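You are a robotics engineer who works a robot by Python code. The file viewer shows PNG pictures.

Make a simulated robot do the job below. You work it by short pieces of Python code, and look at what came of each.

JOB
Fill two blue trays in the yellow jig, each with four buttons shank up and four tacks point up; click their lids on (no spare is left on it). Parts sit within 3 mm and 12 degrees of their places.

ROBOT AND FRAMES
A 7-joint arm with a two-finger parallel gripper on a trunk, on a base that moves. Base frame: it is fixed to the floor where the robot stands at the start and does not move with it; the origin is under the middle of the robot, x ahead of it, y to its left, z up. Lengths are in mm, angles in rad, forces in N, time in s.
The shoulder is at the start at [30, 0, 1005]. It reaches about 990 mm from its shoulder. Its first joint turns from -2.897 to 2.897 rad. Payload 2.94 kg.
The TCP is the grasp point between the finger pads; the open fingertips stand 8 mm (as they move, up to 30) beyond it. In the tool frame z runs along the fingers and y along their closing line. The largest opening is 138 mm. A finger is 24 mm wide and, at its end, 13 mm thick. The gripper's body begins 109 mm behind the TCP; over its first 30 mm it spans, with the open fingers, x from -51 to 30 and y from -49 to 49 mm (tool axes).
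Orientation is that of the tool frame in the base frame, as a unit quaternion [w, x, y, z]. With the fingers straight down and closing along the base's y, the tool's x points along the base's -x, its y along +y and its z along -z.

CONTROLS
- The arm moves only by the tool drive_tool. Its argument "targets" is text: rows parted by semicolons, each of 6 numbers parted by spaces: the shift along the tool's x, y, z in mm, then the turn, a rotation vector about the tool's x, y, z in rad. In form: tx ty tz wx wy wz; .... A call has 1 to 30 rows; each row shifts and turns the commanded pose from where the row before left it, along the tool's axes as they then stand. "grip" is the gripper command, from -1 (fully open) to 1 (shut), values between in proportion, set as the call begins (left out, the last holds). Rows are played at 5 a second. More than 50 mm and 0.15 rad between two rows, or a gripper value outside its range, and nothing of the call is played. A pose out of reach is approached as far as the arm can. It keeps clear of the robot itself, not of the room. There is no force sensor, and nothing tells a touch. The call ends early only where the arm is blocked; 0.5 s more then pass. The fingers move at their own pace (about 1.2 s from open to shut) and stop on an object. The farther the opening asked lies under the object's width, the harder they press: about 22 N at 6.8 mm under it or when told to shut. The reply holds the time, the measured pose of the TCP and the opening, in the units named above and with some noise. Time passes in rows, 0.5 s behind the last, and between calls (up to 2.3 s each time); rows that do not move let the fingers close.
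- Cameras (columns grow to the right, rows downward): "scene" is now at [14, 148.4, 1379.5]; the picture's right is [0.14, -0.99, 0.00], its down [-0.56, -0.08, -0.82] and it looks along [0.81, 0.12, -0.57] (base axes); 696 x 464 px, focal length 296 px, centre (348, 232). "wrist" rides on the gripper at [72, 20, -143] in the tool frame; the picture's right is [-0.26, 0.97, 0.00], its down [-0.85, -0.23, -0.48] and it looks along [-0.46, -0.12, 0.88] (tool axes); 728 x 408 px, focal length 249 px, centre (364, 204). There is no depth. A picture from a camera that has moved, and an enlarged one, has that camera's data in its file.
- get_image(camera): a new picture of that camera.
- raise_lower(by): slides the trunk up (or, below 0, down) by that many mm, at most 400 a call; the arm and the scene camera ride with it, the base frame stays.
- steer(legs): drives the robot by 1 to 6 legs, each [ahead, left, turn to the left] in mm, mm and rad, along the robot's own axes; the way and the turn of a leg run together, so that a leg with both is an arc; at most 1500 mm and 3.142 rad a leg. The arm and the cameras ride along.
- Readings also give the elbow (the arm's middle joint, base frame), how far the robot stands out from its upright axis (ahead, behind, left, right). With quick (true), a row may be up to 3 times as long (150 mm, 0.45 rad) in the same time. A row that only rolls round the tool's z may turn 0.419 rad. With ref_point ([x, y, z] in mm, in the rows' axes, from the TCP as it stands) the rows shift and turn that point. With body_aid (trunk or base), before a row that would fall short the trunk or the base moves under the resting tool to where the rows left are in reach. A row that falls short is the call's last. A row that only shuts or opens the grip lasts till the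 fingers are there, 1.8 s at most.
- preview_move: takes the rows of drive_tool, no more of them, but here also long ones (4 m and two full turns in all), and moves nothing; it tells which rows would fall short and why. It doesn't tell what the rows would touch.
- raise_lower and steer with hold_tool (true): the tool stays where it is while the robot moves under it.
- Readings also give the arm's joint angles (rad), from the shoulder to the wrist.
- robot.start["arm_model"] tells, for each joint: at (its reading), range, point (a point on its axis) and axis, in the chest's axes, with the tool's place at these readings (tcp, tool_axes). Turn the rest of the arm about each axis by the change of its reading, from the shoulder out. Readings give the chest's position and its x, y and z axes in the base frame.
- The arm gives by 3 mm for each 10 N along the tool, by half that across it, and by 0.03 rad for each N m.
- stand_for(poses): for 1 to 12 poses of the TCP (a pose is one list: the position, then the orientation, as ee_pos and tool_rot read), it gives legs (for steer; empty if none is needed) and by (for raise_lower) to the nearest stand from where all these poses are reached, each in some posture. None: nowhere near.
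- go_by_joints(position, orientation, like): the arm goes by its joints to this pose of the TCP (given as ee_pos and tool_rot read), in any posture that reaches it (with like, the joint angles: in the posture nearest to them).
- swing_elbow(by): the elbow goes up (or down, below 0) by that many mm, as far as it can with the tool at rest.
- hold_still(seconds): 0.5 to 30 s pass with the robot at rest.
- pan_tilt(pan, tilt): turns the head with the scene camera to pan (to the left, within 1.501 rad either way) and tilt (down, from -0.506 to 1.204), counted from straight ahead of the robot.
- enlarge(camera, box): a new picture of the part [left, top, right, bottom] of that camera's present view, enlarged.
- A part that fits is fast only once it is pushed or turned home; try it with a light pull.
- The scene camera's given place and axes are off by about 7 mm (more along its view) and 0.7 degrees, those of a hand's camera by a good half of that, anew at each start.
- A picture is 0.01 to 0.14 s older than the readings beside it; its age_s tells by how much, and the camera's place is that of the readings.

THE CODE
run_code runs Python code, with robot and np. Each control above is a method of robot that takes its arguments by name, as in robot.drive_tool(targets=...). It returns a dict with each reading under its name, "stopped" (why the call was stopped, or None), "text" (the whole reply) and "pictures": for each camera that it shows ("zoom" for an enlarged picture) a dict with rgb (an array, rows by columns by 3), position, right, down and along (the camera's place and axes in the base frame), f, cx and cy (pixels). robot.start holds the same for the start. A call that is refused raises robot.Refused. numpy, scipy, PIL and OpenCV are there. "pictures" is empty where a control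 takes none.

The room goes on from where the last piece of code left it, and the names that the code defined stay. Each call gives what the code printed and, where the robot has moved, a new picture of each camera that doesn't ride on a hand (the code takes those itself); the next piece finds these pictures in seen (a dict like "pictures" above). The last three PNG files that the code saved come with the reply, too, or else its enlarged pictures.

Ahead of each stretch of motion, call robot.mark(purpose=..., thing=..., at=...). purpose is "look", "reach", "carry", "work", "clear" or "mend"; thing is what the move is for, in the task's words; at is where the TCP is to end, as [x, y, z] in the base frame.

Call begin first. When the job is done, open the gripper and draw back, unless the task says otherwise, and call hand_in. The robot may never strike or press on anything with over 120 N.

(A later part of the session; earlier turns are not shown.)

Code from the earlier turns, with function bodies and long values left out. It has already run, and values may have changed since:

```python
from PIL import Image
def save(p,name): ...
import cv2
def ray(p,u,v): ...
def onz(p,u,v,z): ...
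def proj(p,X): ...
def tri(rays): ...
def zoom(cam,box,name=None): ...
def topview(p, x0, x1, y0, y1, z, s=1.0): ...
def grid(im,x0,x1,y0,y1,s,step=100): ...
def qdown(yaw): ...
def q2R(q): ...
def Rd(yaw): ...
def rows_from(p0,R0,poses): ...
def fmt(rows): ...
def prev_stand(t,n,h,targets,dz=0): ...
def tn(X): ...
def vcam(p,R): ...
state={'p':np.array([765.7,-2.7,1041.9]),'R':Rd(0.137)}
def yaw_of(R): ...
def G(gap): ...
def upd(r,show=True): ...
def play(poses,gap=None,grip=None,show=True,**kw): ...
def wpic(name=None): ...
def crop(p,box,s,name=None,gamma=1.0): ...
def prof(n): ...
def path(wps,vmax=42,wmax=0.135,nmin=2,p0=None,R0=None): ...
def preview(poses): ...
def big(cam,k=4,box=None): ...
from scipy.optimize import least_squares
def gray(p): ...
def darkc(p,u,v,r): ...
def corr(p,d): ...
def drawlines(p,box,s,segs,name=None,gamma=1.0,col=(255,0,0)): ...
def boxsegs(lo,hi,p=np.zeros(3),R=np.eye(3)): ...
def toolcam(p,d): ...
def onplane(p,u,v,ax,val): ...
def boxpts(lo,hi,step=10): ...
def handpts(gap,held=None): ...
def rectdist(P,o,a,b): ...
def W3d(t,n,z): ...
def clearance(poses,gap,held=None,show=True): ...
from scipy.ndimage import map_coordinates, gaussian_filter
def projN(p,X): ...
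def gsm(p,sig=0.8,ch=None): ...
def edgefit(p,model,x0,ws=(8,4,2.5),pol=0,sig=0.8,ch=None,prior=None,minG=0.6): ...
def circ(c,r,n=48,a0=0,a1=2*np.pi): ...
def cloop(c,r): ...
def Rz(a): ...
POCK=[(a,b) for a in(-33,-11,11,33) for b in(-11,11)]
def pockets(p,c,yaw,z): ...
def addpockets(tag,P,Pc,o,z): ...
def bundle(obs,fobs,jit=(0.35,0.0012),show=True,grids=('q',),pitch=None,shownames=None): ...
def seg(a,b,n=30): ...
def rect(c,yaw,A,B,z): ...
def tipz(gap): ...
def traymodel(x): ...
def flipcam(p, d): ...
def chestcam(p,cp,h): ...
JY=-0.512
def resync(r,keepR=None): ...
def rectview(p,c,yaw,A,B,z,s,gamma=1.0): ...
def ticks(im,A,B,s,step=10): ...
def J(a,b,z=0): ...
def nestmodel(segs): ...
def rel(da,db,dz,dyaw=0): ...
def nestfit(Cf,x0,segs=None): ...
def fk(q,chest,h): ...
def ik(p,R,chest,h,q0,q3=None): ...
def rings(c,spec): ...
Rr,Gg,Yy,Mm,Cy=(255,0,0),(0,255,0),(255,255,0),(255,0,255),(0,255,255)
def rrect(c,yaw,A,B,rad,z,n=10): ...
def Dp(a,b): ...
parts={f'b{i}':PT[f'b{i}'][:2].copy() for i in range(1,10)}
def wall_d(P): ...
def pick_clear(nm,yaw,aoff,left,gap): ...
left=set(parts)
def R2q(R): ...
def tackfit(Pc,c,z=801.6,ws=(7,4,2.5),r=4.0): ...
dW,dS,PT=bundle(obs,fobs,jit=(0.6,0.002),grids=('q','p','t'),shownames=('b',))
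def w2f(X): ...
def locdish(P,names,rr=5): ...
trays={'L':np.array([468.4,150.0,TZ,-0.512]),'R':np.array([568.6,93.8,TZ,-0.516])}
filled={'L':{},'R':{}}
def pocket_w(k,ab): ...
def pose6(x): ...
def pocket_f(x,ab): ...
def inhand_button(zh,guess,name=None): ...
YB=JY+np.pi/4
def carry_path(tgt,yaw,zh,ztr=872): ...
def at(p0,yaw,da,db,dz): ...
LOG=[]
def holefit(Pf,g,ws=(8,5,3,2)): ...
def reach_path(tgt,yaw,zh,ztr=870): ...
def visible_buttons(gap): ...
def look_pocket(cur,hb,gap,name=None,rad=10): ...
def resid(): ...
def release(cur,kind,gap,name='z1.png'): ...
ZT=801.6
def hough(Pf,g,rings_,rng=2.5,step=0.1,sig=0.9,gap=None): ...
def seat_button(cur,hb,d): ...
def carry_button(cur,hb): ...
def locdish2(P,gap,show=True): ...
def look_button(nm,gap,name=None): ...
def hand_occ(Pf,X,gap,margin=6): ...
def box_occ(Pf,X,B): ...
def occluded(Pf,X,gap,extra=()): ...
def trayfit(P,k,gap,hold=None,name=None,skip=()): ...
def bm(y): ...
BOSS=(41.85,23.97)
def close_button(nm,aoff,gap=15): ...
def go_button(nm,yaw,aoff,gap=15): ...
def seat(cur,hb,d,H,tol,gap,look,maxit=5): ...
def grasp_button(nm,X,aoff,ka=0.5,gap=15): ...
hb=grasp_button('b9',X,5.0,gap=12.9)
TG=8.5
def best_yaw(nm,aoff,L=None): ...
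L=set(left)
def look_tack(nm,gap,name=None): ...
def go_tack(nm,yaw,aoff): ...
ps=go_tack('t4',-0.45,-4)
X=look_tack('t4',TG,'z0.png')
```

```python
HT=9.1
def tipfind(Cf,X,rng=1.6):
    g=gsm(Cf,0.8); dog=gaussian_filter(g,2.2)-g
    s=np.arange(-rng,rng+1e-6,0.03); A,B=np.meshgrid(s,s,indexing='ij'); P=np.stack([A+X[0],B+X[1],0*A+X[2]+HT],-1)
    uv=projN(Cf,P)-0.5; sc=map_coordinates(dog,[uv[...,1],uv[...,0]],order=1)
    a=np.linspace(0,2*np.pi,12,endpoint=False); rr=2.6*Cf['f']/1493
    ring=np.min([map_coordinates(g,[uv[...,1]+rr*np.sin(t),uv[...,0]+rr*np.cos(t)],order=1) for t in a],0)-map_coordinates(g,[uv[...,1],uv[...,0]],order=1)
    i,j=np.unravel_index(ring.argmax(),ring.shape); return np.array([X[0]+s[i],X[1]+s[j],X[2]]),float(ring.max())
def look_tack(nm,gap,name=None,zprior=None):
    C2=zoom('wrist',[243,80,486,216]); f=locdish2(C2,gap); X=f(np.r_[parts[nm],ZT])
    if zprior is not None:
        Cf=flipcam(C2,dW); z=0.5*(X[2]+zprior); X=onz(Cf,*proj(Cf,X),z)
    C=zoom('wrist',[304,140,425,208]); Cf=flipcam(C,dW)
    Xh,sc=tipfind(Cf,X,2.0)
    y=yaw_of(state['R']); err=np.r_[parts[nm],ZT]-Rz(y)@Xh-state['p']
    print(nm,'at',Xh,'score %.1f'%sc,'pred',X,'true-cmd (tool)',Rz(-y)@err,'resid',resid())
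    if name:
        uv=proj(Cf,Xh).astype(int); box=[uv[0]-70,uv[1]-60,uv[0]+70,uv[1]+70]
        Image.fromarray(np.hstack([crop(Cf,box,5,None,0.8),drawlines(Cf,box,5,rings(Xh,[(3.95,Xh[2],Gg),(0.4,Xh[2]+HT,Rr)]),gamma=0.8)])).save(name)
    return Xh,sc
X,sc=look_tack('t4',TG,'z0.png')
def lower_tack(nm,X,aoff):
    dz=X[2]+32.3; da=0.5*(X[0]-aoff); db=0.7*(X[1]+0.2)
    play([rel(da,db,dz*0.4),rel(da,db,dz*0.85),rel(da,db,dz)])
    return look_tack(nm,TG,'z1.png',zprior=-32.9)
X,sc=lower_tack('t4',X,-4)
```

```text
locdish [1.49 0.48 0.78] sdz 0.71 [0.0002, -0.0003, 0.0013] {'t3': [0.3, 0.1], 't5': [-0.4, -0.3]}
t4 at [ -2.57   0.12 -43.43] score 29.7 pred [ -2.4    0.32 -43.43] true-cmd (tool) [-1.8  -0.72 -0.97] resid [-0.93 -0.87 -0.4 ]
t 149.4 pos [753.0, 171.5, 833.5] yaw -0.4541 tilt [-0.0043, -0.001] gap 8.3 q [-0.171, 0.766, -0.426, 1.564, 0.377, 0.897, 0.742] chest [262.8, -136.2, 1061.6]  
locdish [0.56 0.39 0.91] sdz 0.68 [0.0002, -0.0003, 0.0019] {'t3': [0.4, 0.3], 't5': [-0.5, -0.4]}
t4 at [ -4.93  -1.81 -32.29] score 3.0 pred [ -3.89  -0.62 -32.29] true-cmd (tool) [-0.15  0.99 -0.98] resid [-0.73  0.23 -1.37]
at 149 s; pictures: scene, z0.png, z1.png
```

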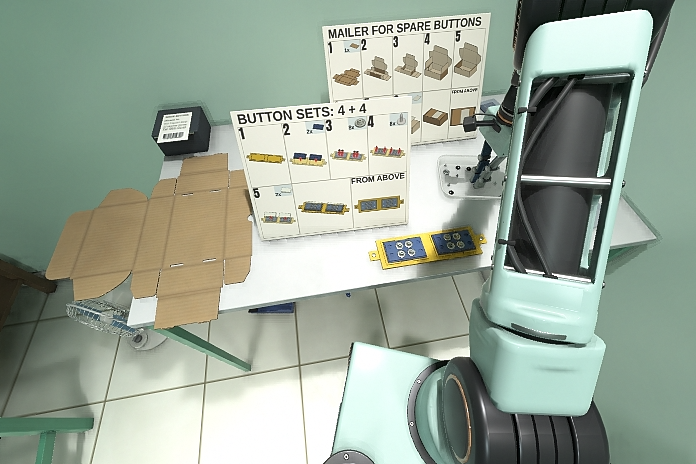

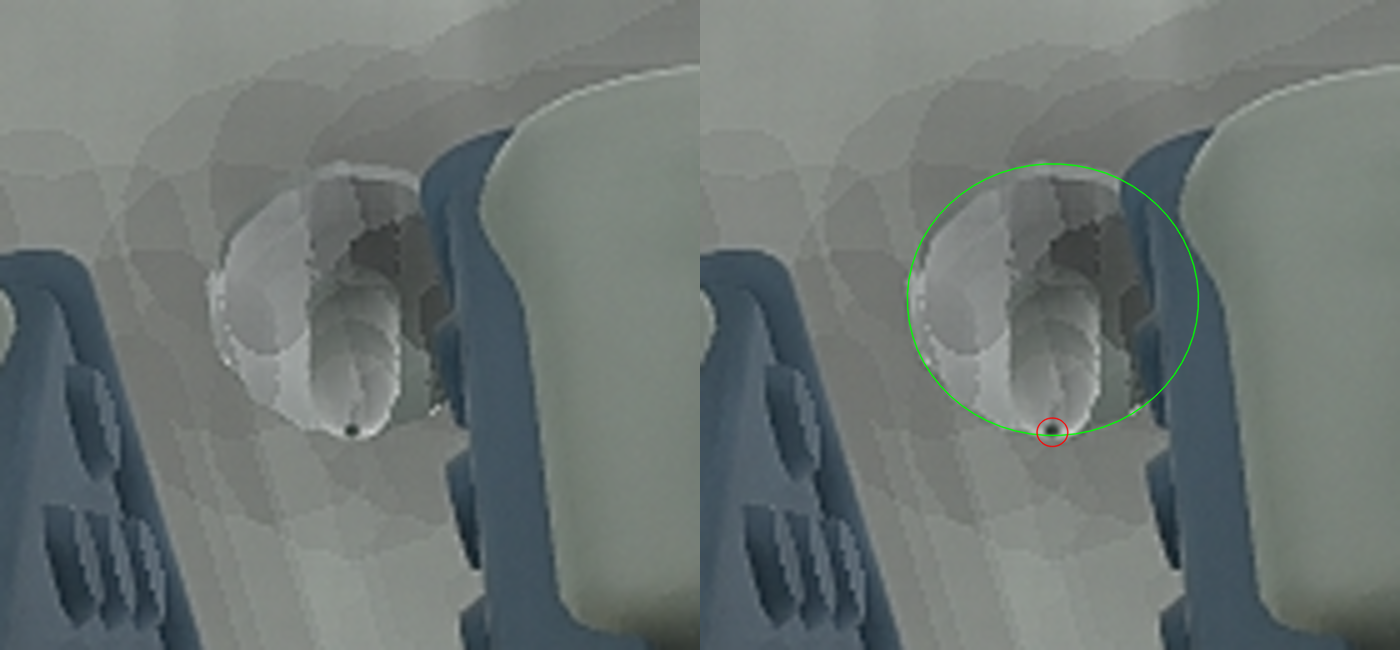

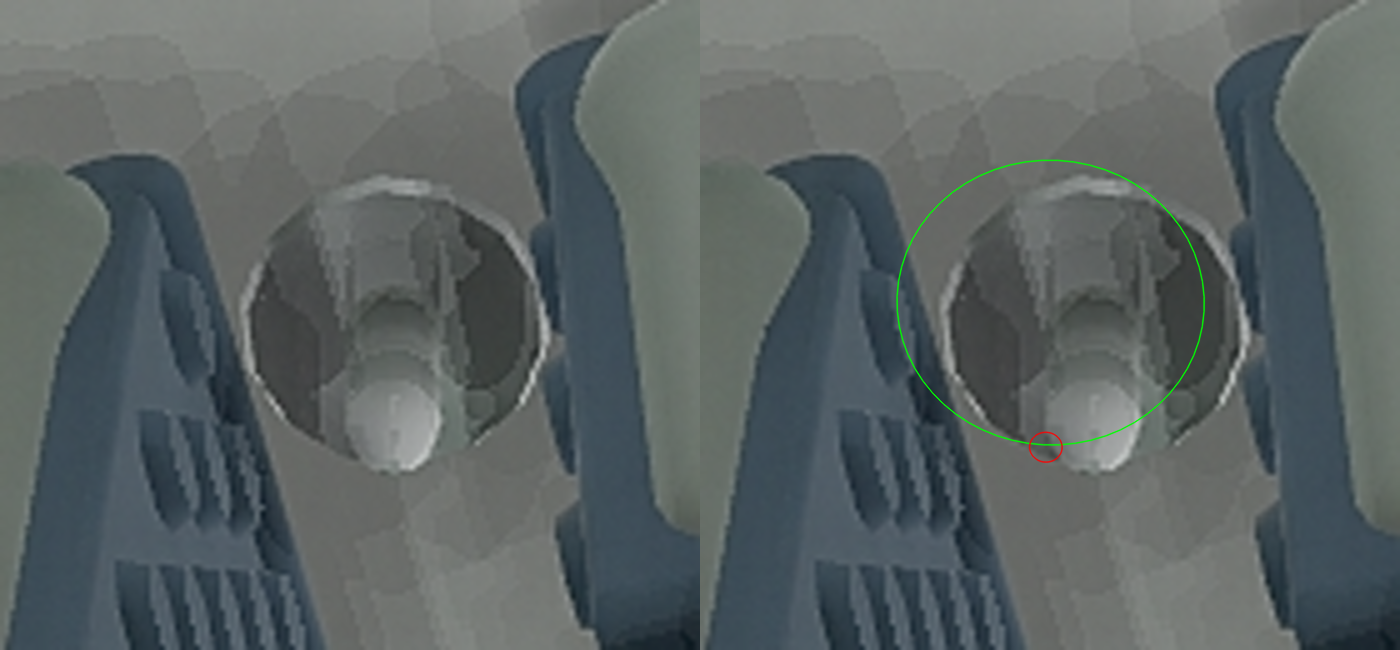

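```python
def headfind(Cf,X,gap,rng=1.2,sp=0.7):
    im=gsm(Cf,0.7); gy,gx=np.gradient(im); Ps=[];Ns=[]
    for rr,dz in((3.98,-0.3),(3.7,0.1)):
        p_,t_=circ(X+[0,0,dz],rr,90); Ps.append(p_); Ns.append(np.c_[t_[:,1],-t_[:,0],0*t_[:,0]])
    P=np.vstack(Ps);Nn=np.vstack(Ns); ok=~hand_occ(Cf,P,gap,3)&~((P[:,0]>X[0]+2)&(np.abs(P[:,1]-X[1]+0.9)<1.8)); P=P[ok];Nn=Nn[ok]
    uv=projN(Cf,P); nv=projN(Cf,P+0.05*Nn)-uv; nv/=np.linalg.norm(nv,axis=1)[:,None]
    ja=proj(Cf,X+[1,0,0])-proj(Cf,X); jb=proj(Cf,X+[0,1,0])-proj(Cf,X)
    s=np.arange(-rng,rng+1e-6,0.04); A,B=np.meshgrid(s,s,indexing='ij'); Q=uv[None,None]+(A[...,None]*ja+B[...,None]*jb)[:,:,None,:]-0.5
    gr=np.abs(map_coordinates(gx,[Q[...,1],Q[...,0]],order=1)*nv[:,0]+map_coordinates(gy,[Q[...,1],Q[...,0]],order=1)*nv[:,1])
    sc=gaussian_filter(np.tanh(gr/4).mean(-1),1.5); sc2=sc-0.03*(A**2+B**2)/sp**2
    i,j=np.unravel_index(sc2.argmax(),sc.shape); return X+[s[i],s[j],0],float(sc[i,j])
def look_tack(nm,gap,name=None,zprior=None):
    C2=zoom('wrist',[243,80,486,216]); f=locdish2(C2,gap); X=f(np.r_[parts[nm],ZT])
    if zprior is not None:
        Cf=flipcam(C2,dW); z=0.5*(X[2]+zprior); X=onz(Cf,*proj(Cf,X),z)
    C=zoom('wrist',[304,140,425,208]); Cf=flipcam(C,dW)
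    Xh,sc=headfind(Cf,X,gap,1.6)
    y=yaw_of(state['R']); err=np.r_[parts[nm],ZT]-Rz(y)@Xh-state['p']
    print(nm,'at',Xh,'score %.2f'%sc,'pred',X,'true-cmd (tool)',Rz(-y)@err,'resid',resid())
    if name:
        uv=proj(Cf,Xh).astype(int); box=[uv[0]-70,uv[1]-60,uv[0]+70,uv[1]+70]
        Image.fromarray(np.hstack([crop(Cf,box,5,None,0.8),drawlines(Cf,box,5,rings(Xh,[(3.95,Xh[2],Gg),(0.4,Xh[2]+HT,Rr)]),gamma=0.8)])).save(name)
    return Xh,sc
X,sc=look_tack('t4',TG,'z0.png',zprior=-32.9)
if abs(X[1]+0.2)<1.0:
    r=play([rel(0,0,0)],grip=1)
    C=zoom('wrist',[304,140,425,208],'z1.png'); Cf=flipcam(C,dW); ht=np.array([X[0],-0.2,X[2]])
    uv=proj(Cf,ht).astype(int); box=[uv[0]-70,uv[1]-60,uv[0]+70,uv[1]+70]
    Image.fromarray(np.hstack([crop(Cf,box,5,None,0.7),drawlines(Cf,box,5,rings(ht,[(3.95,ht[2],Gg),(0.4,ht[2]+HT,Rr)]),gamma=0.7)])).save('z2.png')
```

```text
locdish [0.55 0.39 0.99] sdz 0.69 [0.0002, -0.0003, 0.002] {'t3': [0.4, 0.3], 't5': [-0.6, -0.5]}
t4 at [ -4.04  -0.87 -32.25] score 0.85 pred [ -3.88  -0.63 -32.25] true-cmd (tool) [-1.04  0.04 -1.03] resid [-0.73  0.23 -1.37]
t 150.2 pos [753.0, 171.5, 833.5] yaw -0.4541 tilt [-0.0043, -0.001] gap 1.7 q [-0.171, 0.766, -0.426, 1.564, 0.377, 0.897, 0.74] chest [262.8, -136.3, 1061.6]
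at 150 s; pictures: scene, z0.png, z1.png, z2.png
```

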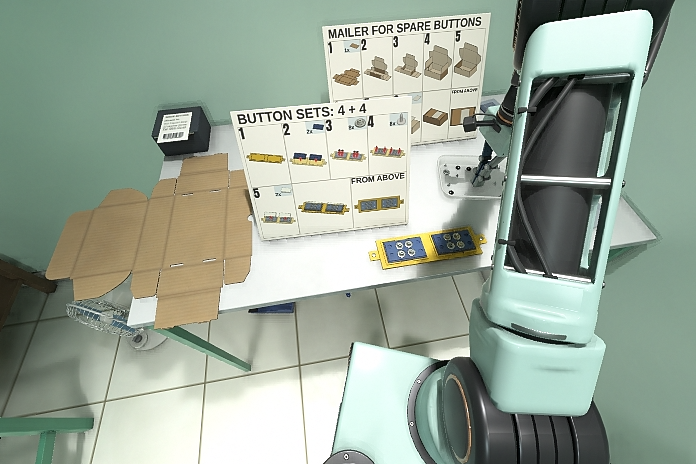

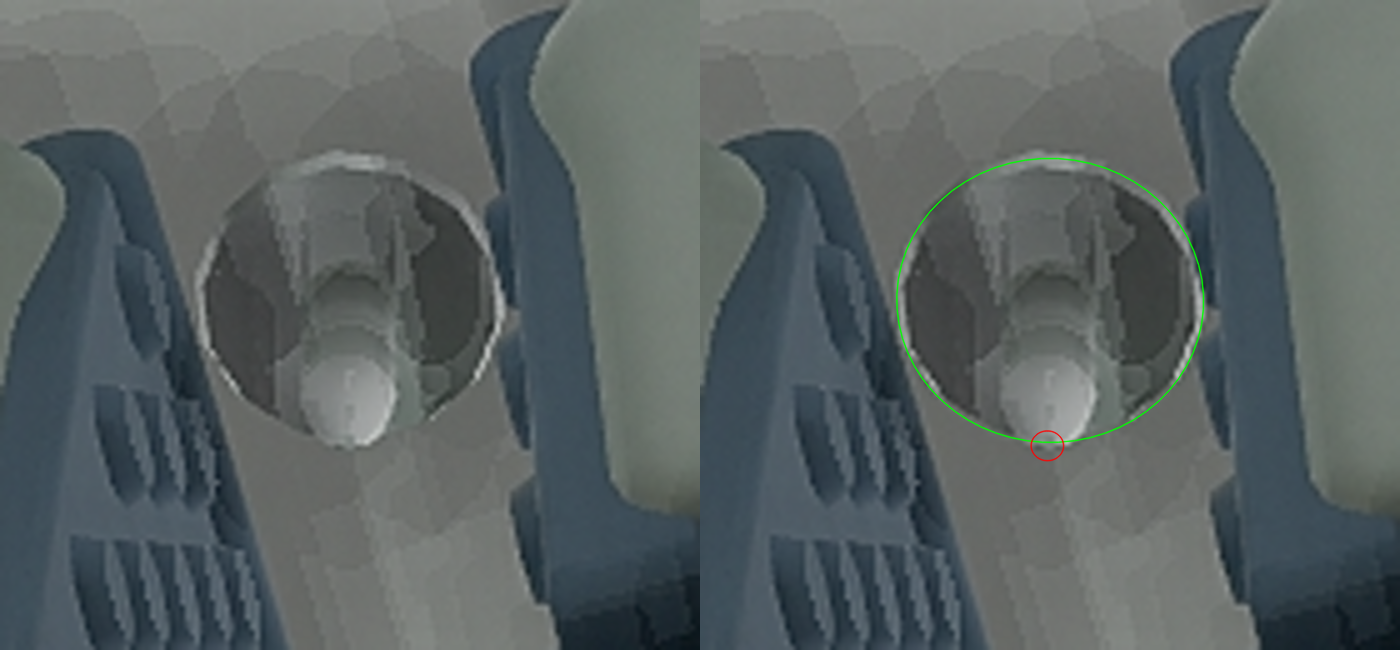

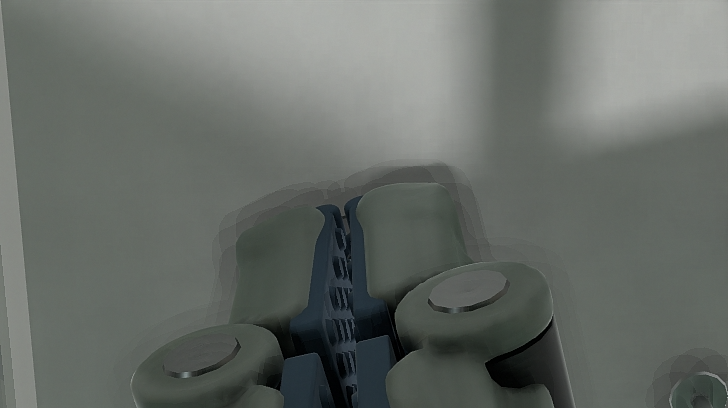

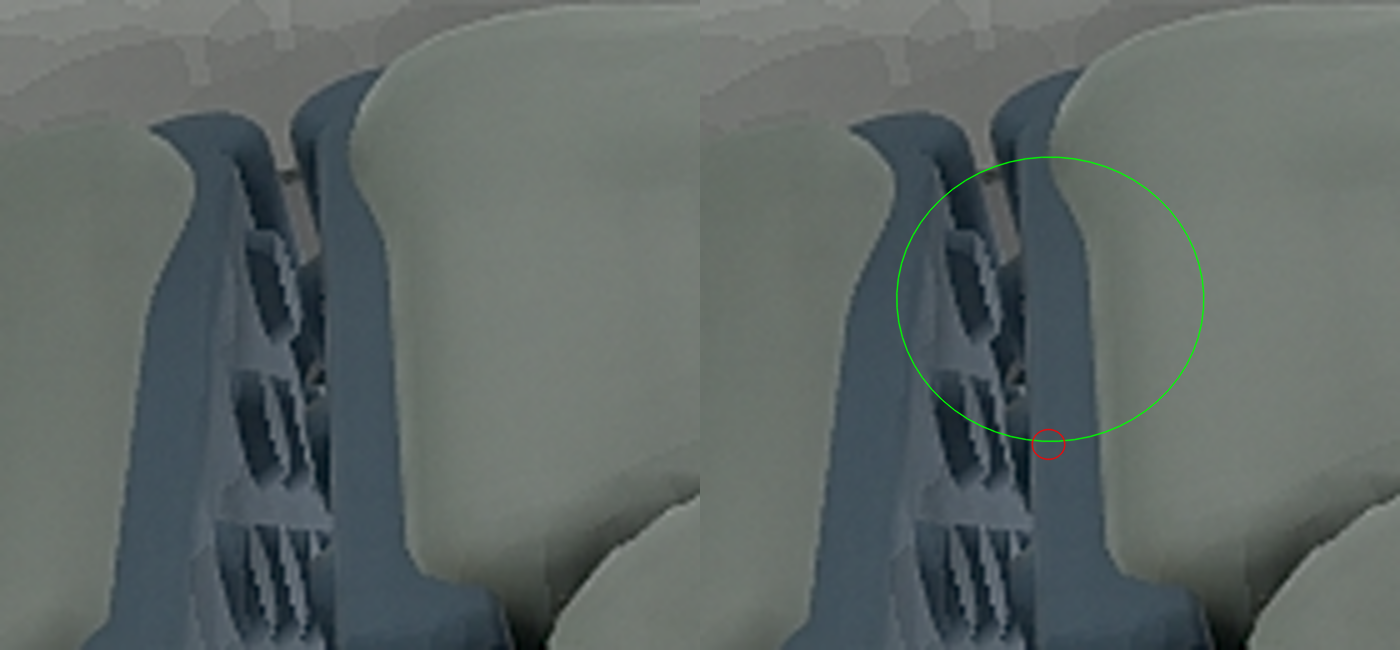

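```python
left.discard('t4')
def look_tpocket(cur,ht,name='z2.png'):
    C2=zoom('wrist',[243,100,486,236]); x=trayfit(C2,cur[0],2,None,name); pk=pocket_f(x,cur[1]); d=pk-ht
    y=yaw_of(state['R']); err=pocket_w(*cur)-Rz(y)@pk-state['p']
    print('pocket - part',d,'true-cmd (tool)',Rz(-y)@err,'resid',resid()); LOG.append((cur,state['p'].copy(),y,err)); return d
FW={'L':Rz(YB)@[0.5,0.6,-1.2],'R':Rz(YB)@[-0.4,0.0,-0.9]}
def carry_tack(cur,ht,yaw=JY):
    tgt=pocket_w(*cur)-Rz(yaw)@np.r_[ht[:2],0]-FW[cur[0]]
    zh=tgt[2]-ht[2]+0.7+3
    ps=carry_path(tgt,yaw,zh); cl=clearance(ps,2); t=preview(ps)
    assert 'every row' in t and min([v[0] for v in cl.values()]+[99])>15
    robot.mark(purpose='carry',thing='tack to the %s tray'%{'L':'left','R':'right'}[cur[0]],at=[float(tgt[0]),float(tgt[1]),843])
    play(ps); return look_tpocket(cur,ht)
cur=('L',(33,11)); d=carry_tack(cur,ht)
zoom('scene',[360,210,476,287],'z1.png'); zoom('wrist',[304,140,425,208],'z0.png');
```

```text
{'card1': (41, 9, [8.0, 34.0, 3.0])}
10 rows: every row is in reach
t 152.6 pos [506.4, 141.5, 849.1] yaw -0.5137 tilt [0.0053, -0.0035] gap 1.7 q [-0.627, 0.293, -0.468, 2.327, 0.239, 0.564, 1.164] chest [262.8, -136.3, 1061.6]  
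tray [-36.76 -11.71 -35.08] 0.0018 n 151 184 inl 0.92 med 0.28
pocket - part [ 0.26 -0.45 -2.83] true-cmd (tool) [-0.33  1.23 -2.07] resid [ 0.18  0.78 -0.05]
at 153 s; pictures: scene, z2.png, z1.png, z0.png
```

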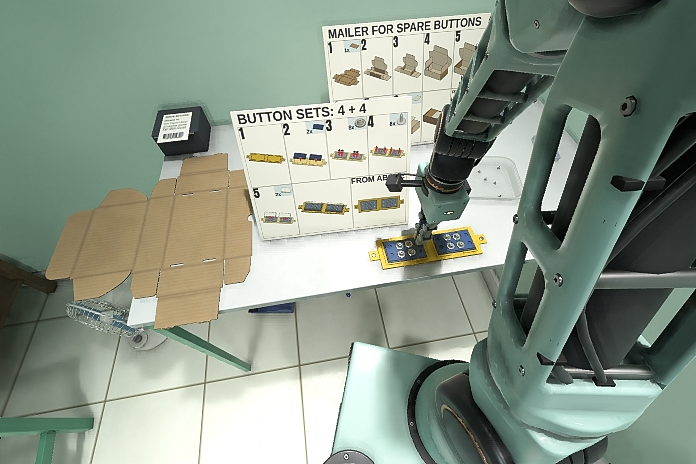

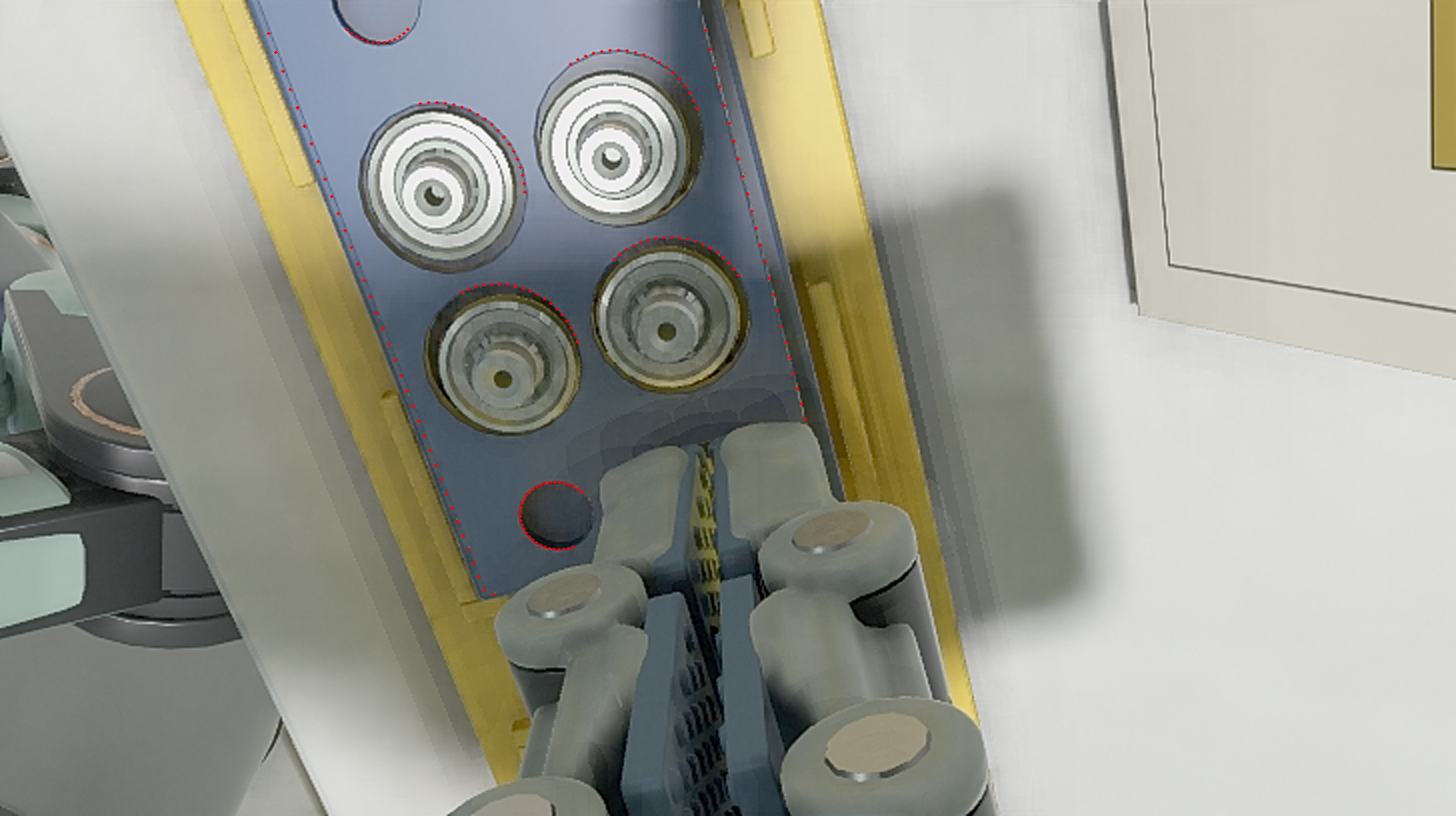

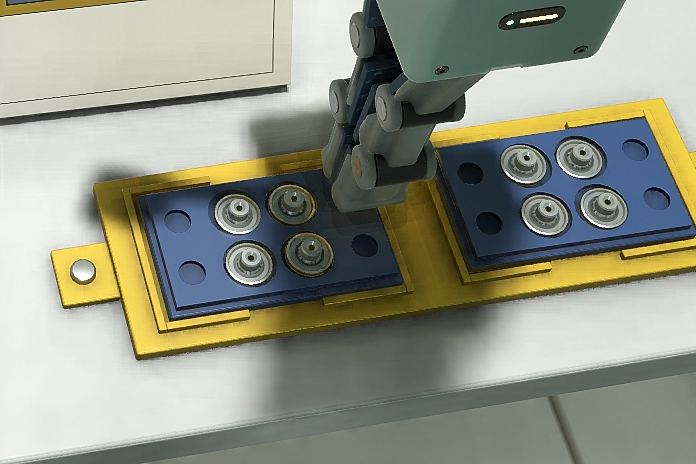

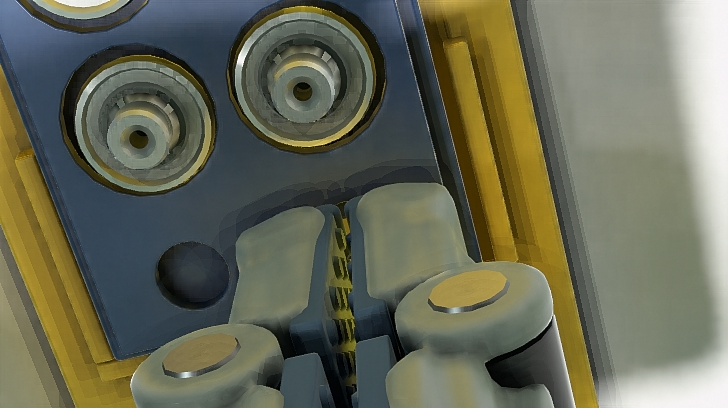

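```python
play([rel(0.15,-0.05,-1.2)]); d=look_tpocket(cur,ht)
if np.hypot(d[0],d[1])<0.6:
    dz=-(-d[2]-0.7+1.9); play([rel(0.3*d[0],0.3*d[1],dz*0.6),rel(0.3*d[0],0.3*d[1],dz)]); d=look_tpocket(cur,ht)
```

```text
t 153.2 pos [506.5, 140.1, 845.7] yaw -0.5137 tilt [0.0053, -0.0035] gap 1.7 q [-0.621, 0.297, -0.466, 2.33, 0.243, 0.557, 1.157] chest [262.8, -136.4, 1061.6]  
tray [-37.58 -10.6  -33.68] -0.0013 n 144 179 inl 0.94 med 0.27
pocket - part [-0.52  0.56 -1.43] true-cmd (tool) [ 0.3   0.27 -2.27] resid [ 0.8  -0.34 -2.25]
at 153 s; pictures: scene, z2.png
```

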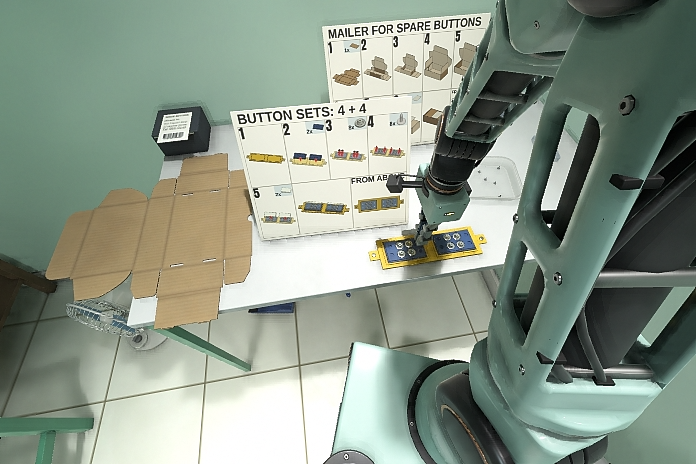

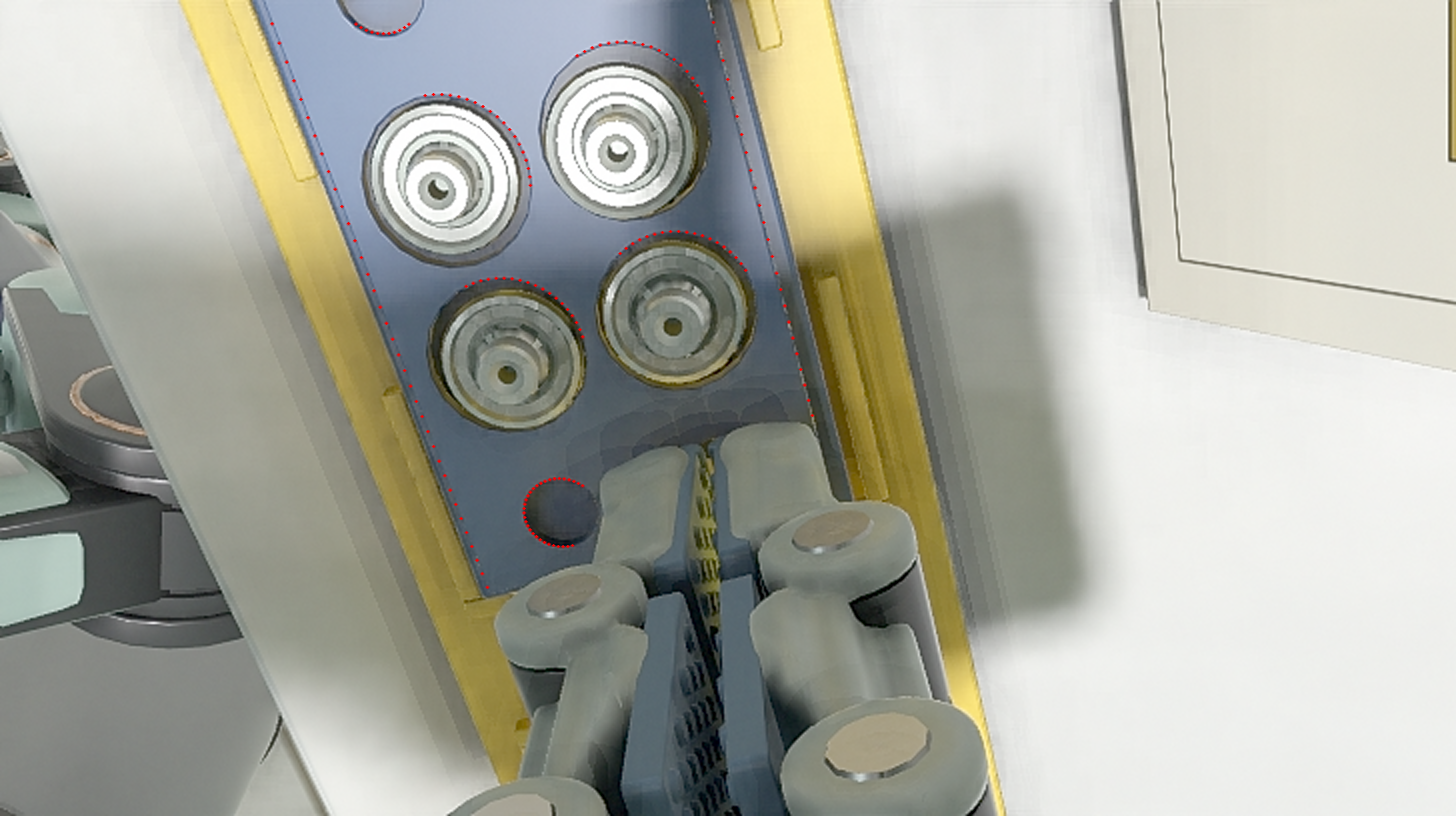

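```python
play([rel(-0.45,0.5,-0.3),rel(-0.45,0.5,-1.6),rel(-0.45,0.5,-2.6)]); d=look_tpocket(cur,ht); print(state['r']['chest axes'])
```

```text
t 154.0 pos [504.1, 142.5, 844.1] yaw -0.5137 tilt [0.0053, -0.0035] gap 1.7 q [-0.621, 0.304, -0.463, 2.33, 0.248, 0.552, 1.155] chest [262.8, -136.2, 1061.6]  
tray [-36.13 -11.34 -31.21] 0.0003 n 152 179 inl 0.92 med 0.30
pocket - part [ 0.91 -0.13  1.04] true-cmd (tool) [-0.68  0.46 -2.14] resid [-2.02  0.08 -1.25]
[[0.7803, 0.6254, 0.0], [-0.6254, 0.7803, 0.0], [0.0, 0.0, 1.0]]
at 154 s; pictures: scene, z2.png
```

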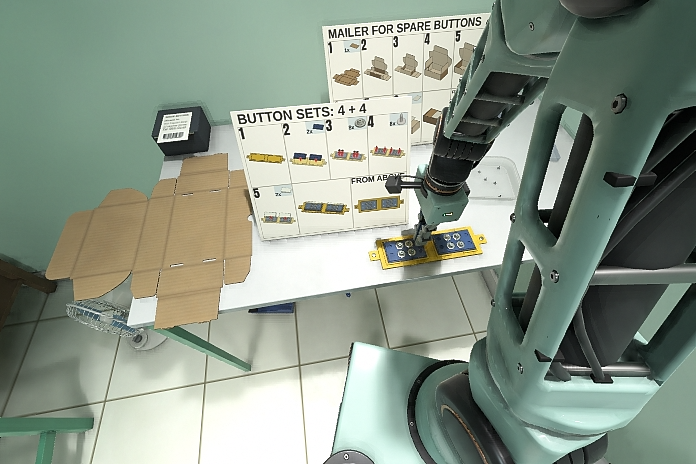

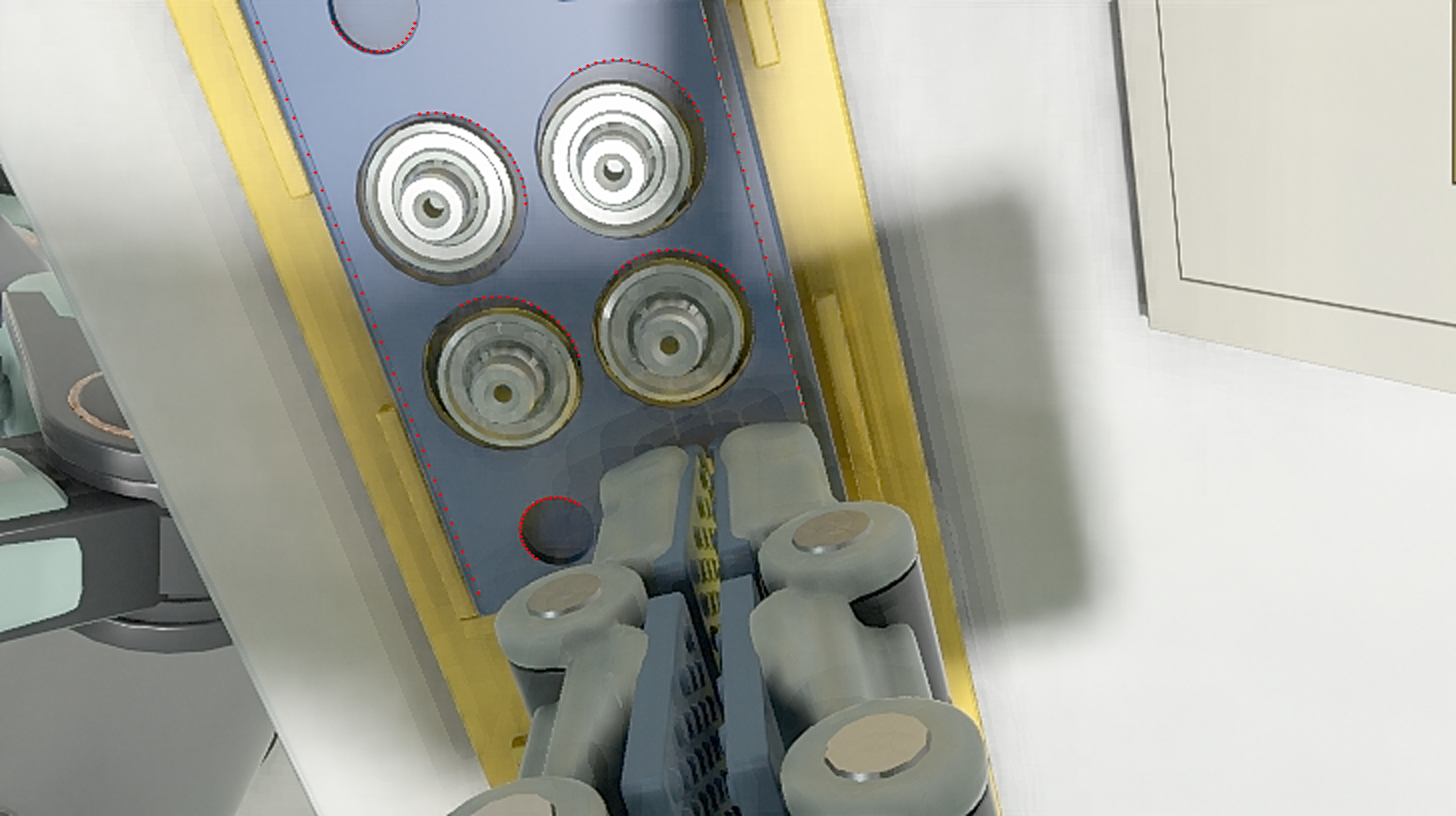

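```python
def check_tack(cur,name='z0.png'):
    C2=zoom('wrist',[243,100,486,236]); x=trayfit(C2,cur[0],TG); pk=pocket_f(x,cur[1])
    C=zoom('wrist',[304,140,425,208]); Cf=flipcam(C,dW); Xh,sc=headfind(Cf,pk+[0,0,-1.3],TG,1.4,2)
    print('tack - pocket',Xh-pk,'score %.2f'%sc)
    uv=proj(Cf,pk).astype(int); box=[uv[0]-70,uv[1]-60,uv[0]+70,uv[1]+70]
    Image.fromarray(np.hstack([crop(Cf,box,5,None,0.7),drawlines(Cf,box,5,rings(Xh,[(3.95,Xh[2],Gg),(0.4,Xh[2]+HT,Rr)])+rings(pk,[(4.88,pk[2],Cy)]),gamma=0.7)])).save(name)
release(cur,'t',TG,None); check_tack(cur)
```

```text
t 154.9 pos [504.1, 142.5, 844.1] yaw -0.5118 tilt [0.0034, -0.0029] gap 8.1 q [-0.621, 0.304, -0.463, 2.33, 0.248, 0.552, 1.155] chest [262.8, -136.3, 1061.6]  
tray [-36.38 -11.22 -30.41] 0.0011 n 166 181 inl 0.85 med 0.52
tack - pocket [-0.16 -0.84 -1.3 ] score 0.79
at 155 s; pictures: scene, z0.png
```

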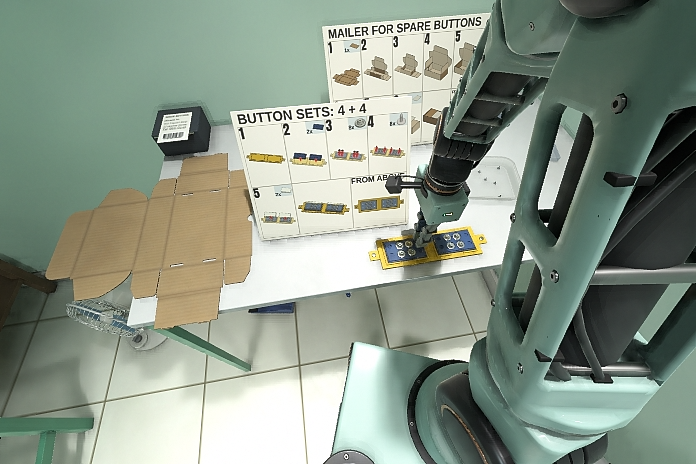

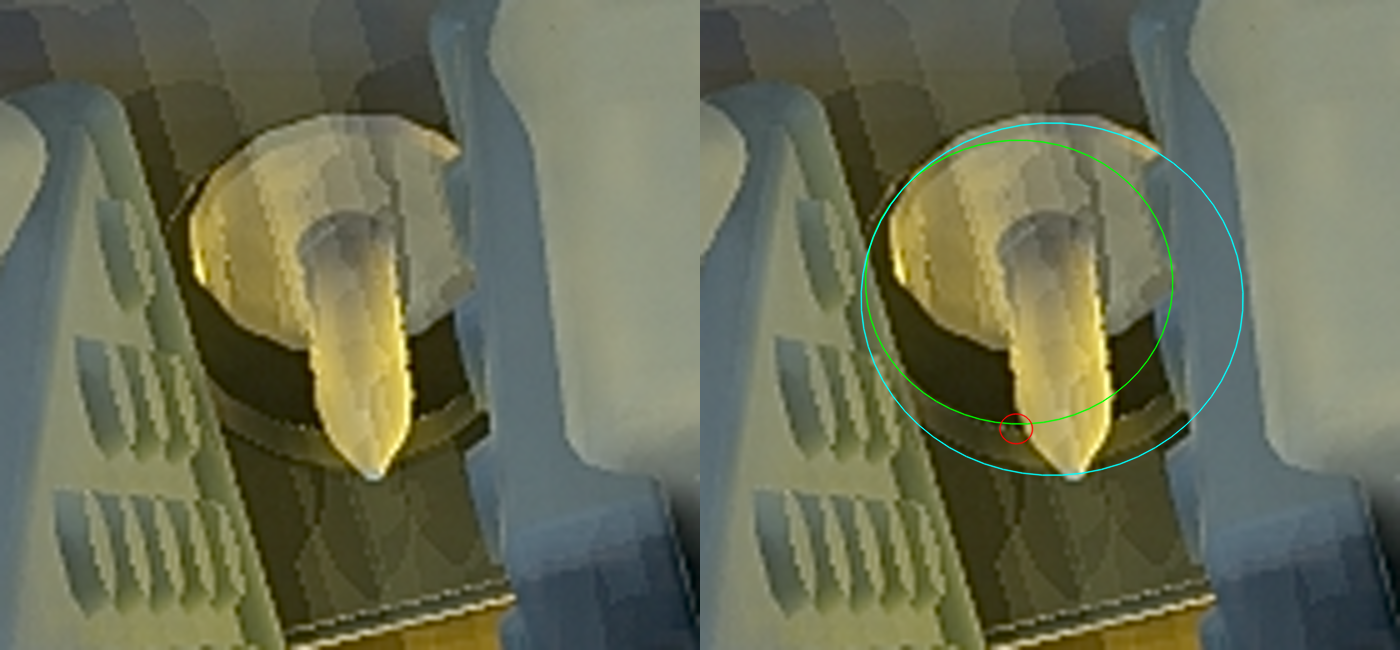

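```python
C=zoom('wrist',[304,140,425,208]); Cf=flipcam(C,dW)
xs=[trayfit(zoom('wrist',[243,70,486,206]),'L',TG) for _ in range(2)]; pk=np.mean([pocket_f(x,cur[1]) for x in xs],0); print(pk)
uv=proj(Cf,pk).astype(int); 
def tackpose(Cf,org,head,tip,zc):
    H=onz(Cf,org[0]+head[0]/5,org[1]+head[1]/5,zc); o,dv=ray(Cf,org[0]+tip[0]/5,org[1]+tip[1]/5)
    b=(o-H)@dv; t=-b-np.sqrt(b*b-((o-H)@(o-H)-HT**2)); T=o+t*dv; return H,(T-H)/HT
pk0=pocket_f(np.array([-36.38,-11.22,-30.41,0.0011,0,0]),cur[1]); org=proj(Cf,pk0).astype(int)-[70,60]
print(tackpose(Cf,org,(340,235),(374,478),pk[2]-0.1))
crop(Cf,[org[0],org[1],org[0]+140,org[1]+130],5,'z0.png',0.7);
```

```text
tray [-35.91 -11.37 -32.21] -0.0016 n 266 296 inl 0.80 med 0.57
tray [-35.91 -11.36 -32.16] -0.0024 n 272 296 inl 0.80 med 0.55
[ -2.89  -0.43 -32.18]
(array([ -4.48,  -0.22, -32.28]), array([0.34, 0.01, 0.94]))
at 155 s; pictures: z0.png
```

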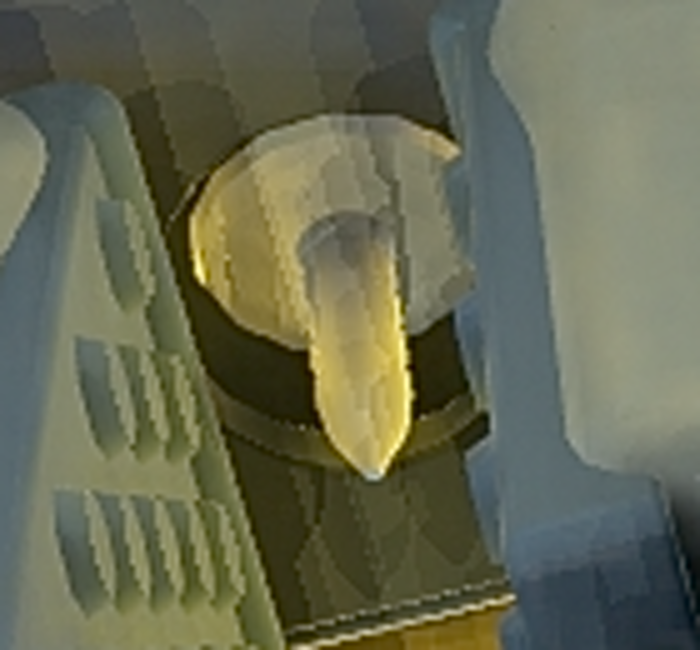

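```python
def edge_meas(p,P,T,pol,w,sig=0.9,minG=0.8):
    g=gsm(p,sig); uv=projN(p,P); t=projN(p,P+0.05*T)-uv; t/=np.linalg.norm(t,axis=1)[:,None]; n=np.c_[-t[:,1],t[:,0]]
    s=np.arange(-w-0.5,w+0.51,0.25); pr=0
    for a in(-2,-1,0,1,2):
        Q=uv[:,None,:]+s[None,:,None]*n[:,None,:]+a*t[:,None,:]; pr=pr+map_coordinates(g,[Q[...,1]-0.5,Q[...,0]-0.5],order=1,mode='nearest')/5
    gr=(pr[:,4:]-pr[:,:-4]); sc=s[2:-2]; gg=np.where(pol[:,None]==0,np.abs(gr),gr*pol[:,None])
    j=gg.argmax(1); m=gg.max(1); ok=(m>minG)&(j>0)&(j<len(sc)-1)
    return uv+sc[j][:,None]*n,n,ok
def tray_pts(k,cam):
    Pm=[];Tm=[];Po=[];Id=[]
    for i,ab in enumerate(POCK):
        bigp=abs(ab[0])<20; p_,t_=circ([ab[0],ab[1],0],9.87 if bigp else 4.88,96 if bigp else 72)
        w=p_-[ab[0],ab[1],0]; tc=cam[:2]-ab; tc=tc/np.linalg.norm(tc); c=(w[:,:2]@tc)/np.linalg.norm(w[0])
        m=np.ones(len(w),bool)
        Pm.append(p_[m]);Tm.append(t_[m]);Po+=[1]*m.sum();Id+=[i]*m.sum()
    for j,(a,b,n) in enumerate([((-1,-.96),(-1,.96),40),((1,.96),(1,-.96),40),((-.97,1),(.97,1),70),((.97,-1),(-.97,-1),70)]):
        p_,t_=seg([a[0]*BOSS[0],a[1]*BOSS[1],0],[b[0]*BOSS[0],b[1]*BOSS[1],0],n); Pm.append(p_);Tm.append(t_);Po+=[1]*n;Id+=[8+j]*n
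    return np.vstack(Pm),np.vstack(Tm),np.array(Po),np.array(Id)
def tiles_for(Xs,z6=(121,68)):
    base=flipcam(dict(f=248.9,cx=364,cy=204),dW); uv=projN(base,Xs); lo=np.maximum(uv.min(0)-4,0); hi=np.minimum(uv.max(0)+4,[728,235])
    nx=int(np.ceil((hi[0]-lo[0])/118)); ny=int(np.ceil((hi[1]-lo[1])/65))
    us=np.linspace(lo[0],max(lo[0],hi[0]-121),nx); vs=np.linspace(lo[1],max(lo[1],hi[1]-68),ny)
    return [[int(u),int(v),int(u)+121,int(v)+68] for v in vs for u in us]
def trayfit2(k,gap,name=None,pics=None,detail=False,sgn=1):
    y=yaw_of(state['R']); tp=0.5*(state['m']+state['p']); x0=np.r_[Rz(-y)@(trays[k][:3]-tp)+[0,0,1.2],trays[k][3]-y]
    cam=Rz(-x0[3])@(flipcam(dict(f=1),dW)['position']-x0[:3]); Pm,Tm,Po,Id=tray_pts(k,cam)
    tf=lambda x,P:P@Rz(x[3]).T+x[:3]
    pics=pics or [flipcam(zoom('wrist',b),dW) for b in tiles_for(tf(x0,Pm))]
    ex=[]
    for ab,kind in filled[k].items():
        c=tf(x0,np.array([ab[0],ab[1],0.])); w=4.2 if kind=='b' else 1.8; ex.append((c-[w,w,0],c+[w,w,5.5 if kind=='b' else 8]))
    sel=[]; used=np.zeros(len(Pm),bool)
    for p in pics:
        ok=~occluded(p,tf(x0,Pm),gap,ex)&~used; used|=ok; sel.append(ok)
    def run(x,ws):
        for w in ws:
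            M=[(p,Pm[s],Id[s])+edge_meas(p,tf(x,Pm[s]),Tm[s]@Rz(x[3]).T,Po[s]*sgn,w) for p,s in zip(pics,sel) if s.any()]
            def res(x): return np.concatenate([((projN(p,tf(x,P))-tg)*n).sum(1)[ok] for p,P,I,tg,n,ok in M]+[[(x[3]-x0[3])/0.02,(x[2]-x0[2])/2]])
            s=least_squares(res,x,loss='cauchy',f_scale=max(0.7,w/5)); x=s.x
        r=s.fun[:-2]; return x,r,np.concatenate([I[ok] for p,P,I,tg,n,ok in M])
    best=None
    for da,db in[(0,0),(1.2,0),(-1.2,0),(0,1.2),(0,-1.2)]:
        x,r,I=run(x0+[da,db,0,0],(12,8,5,3,2.5)); sc=(np.abs(r)<1).sum()
        if best is None or sc>best[0]: best=(sc,x,r,I)
        if sc>0.8*used.sum(): break
    sc,x,r,I=best
    print('tray',x[:3],round(x[3],4),'inl %d of %d med %.2f'%(sc,used.sum(),np.median(np.abs(r))))
    if detail: print({int(i):(int((I==i).sum()),round(float(np.median(r[I==i])),2),round(float(np.median(np.abs(r[I==i]))),2)) for i in np.unique(I)})
    if name:
        ims=[]
        for p,s in zip(pics,sel):
            a=crop(p,[0,0,728,408],1,None,0.6).copy()
            for u,v in projN(p,tf(x,Pm[s]))[::2]: cv2.circle(a,(int(round((u-.5)*16)),int(round((v-.5)*16))),12,(255,0,0),-1,cv2.LINE_AA,4)
            ims.append(a)
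        while len(ims)%2: ims.append(0*ims[0])
        Image.fromarray(np.vstack([np.hstack(ims[i:i+2]) for i in range(0,len(ims),2)])).save(name)
    state['pics']=pics
    return np.r_[x,0,0]
x=trayfit2('L',TG,'z0.png',detail=True); x=trayfit2('L',TG,None,state['pics'],detail=True,sgn=-1); x=trayfit2('L',TG,None,state['pics'],detail=True,sgn=0); print(len(state['pics']))
```

```text
tray [-35.95 -11.23 -31.62] -0.0044 inl 408 of 731 med 0.51
{0: (42, -0.67, 0.67), 1: (38, -0.55, 0.55), 2: (80, -0.96, 0.96), 3: (48, -0.21, 1.26), 4: (93, -0.22, 0.54), 5: (88, -0.01, 0.77), 6: (25, -0.55, 0.73), 7: (1, -0.27, 0.27), 8: (34, 0.08, 0.19), 9: (1, -0.73, 0.73), 10: (48, 0.19, 0.34), 11: (67, -0.2, 0.39)}
tray [-36.06 -11.46 -31.75] -0.0025 inl 258 of 731 med 0.74
{0: (43, 0.43, 0.49), 1: (53, 0.45, 0.46), 2: (38, 0.48, 0.51), 3: (65, 0.75, 0.77), 4: (42, 1.72, 1.72), 5: (33, 0.99, 1.01), 7: (11, 0.02, 0.97), 8: (40, 1.07, 1.07), 10: (55, 0.04, 0.19), 11: (58, 0.46, 0.46)}
tray [-35.97 -11.26 -31.71] -0.0044 inl 387 of 731 med 0.72
{0: (54, -0.34, 1.08), 1: (70, 0.73, 1.29), 2: (82, -1.1, 1.1), 3: (67, -0.28, 1.02), 4: (80, -0.15, 0.8), 5: (90, -0.28, 0.81), 6: (25, -0.44, 0.46), 7: (12, -0.86, 1.11), 8: (34, -0.31, 0.31), 9: (1, 2.02, 2.02), 10: (52, -0.08, 0.71), 11: (67, -0.25, 0.29)}
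3
at 155 s; pictures: z0.png
```

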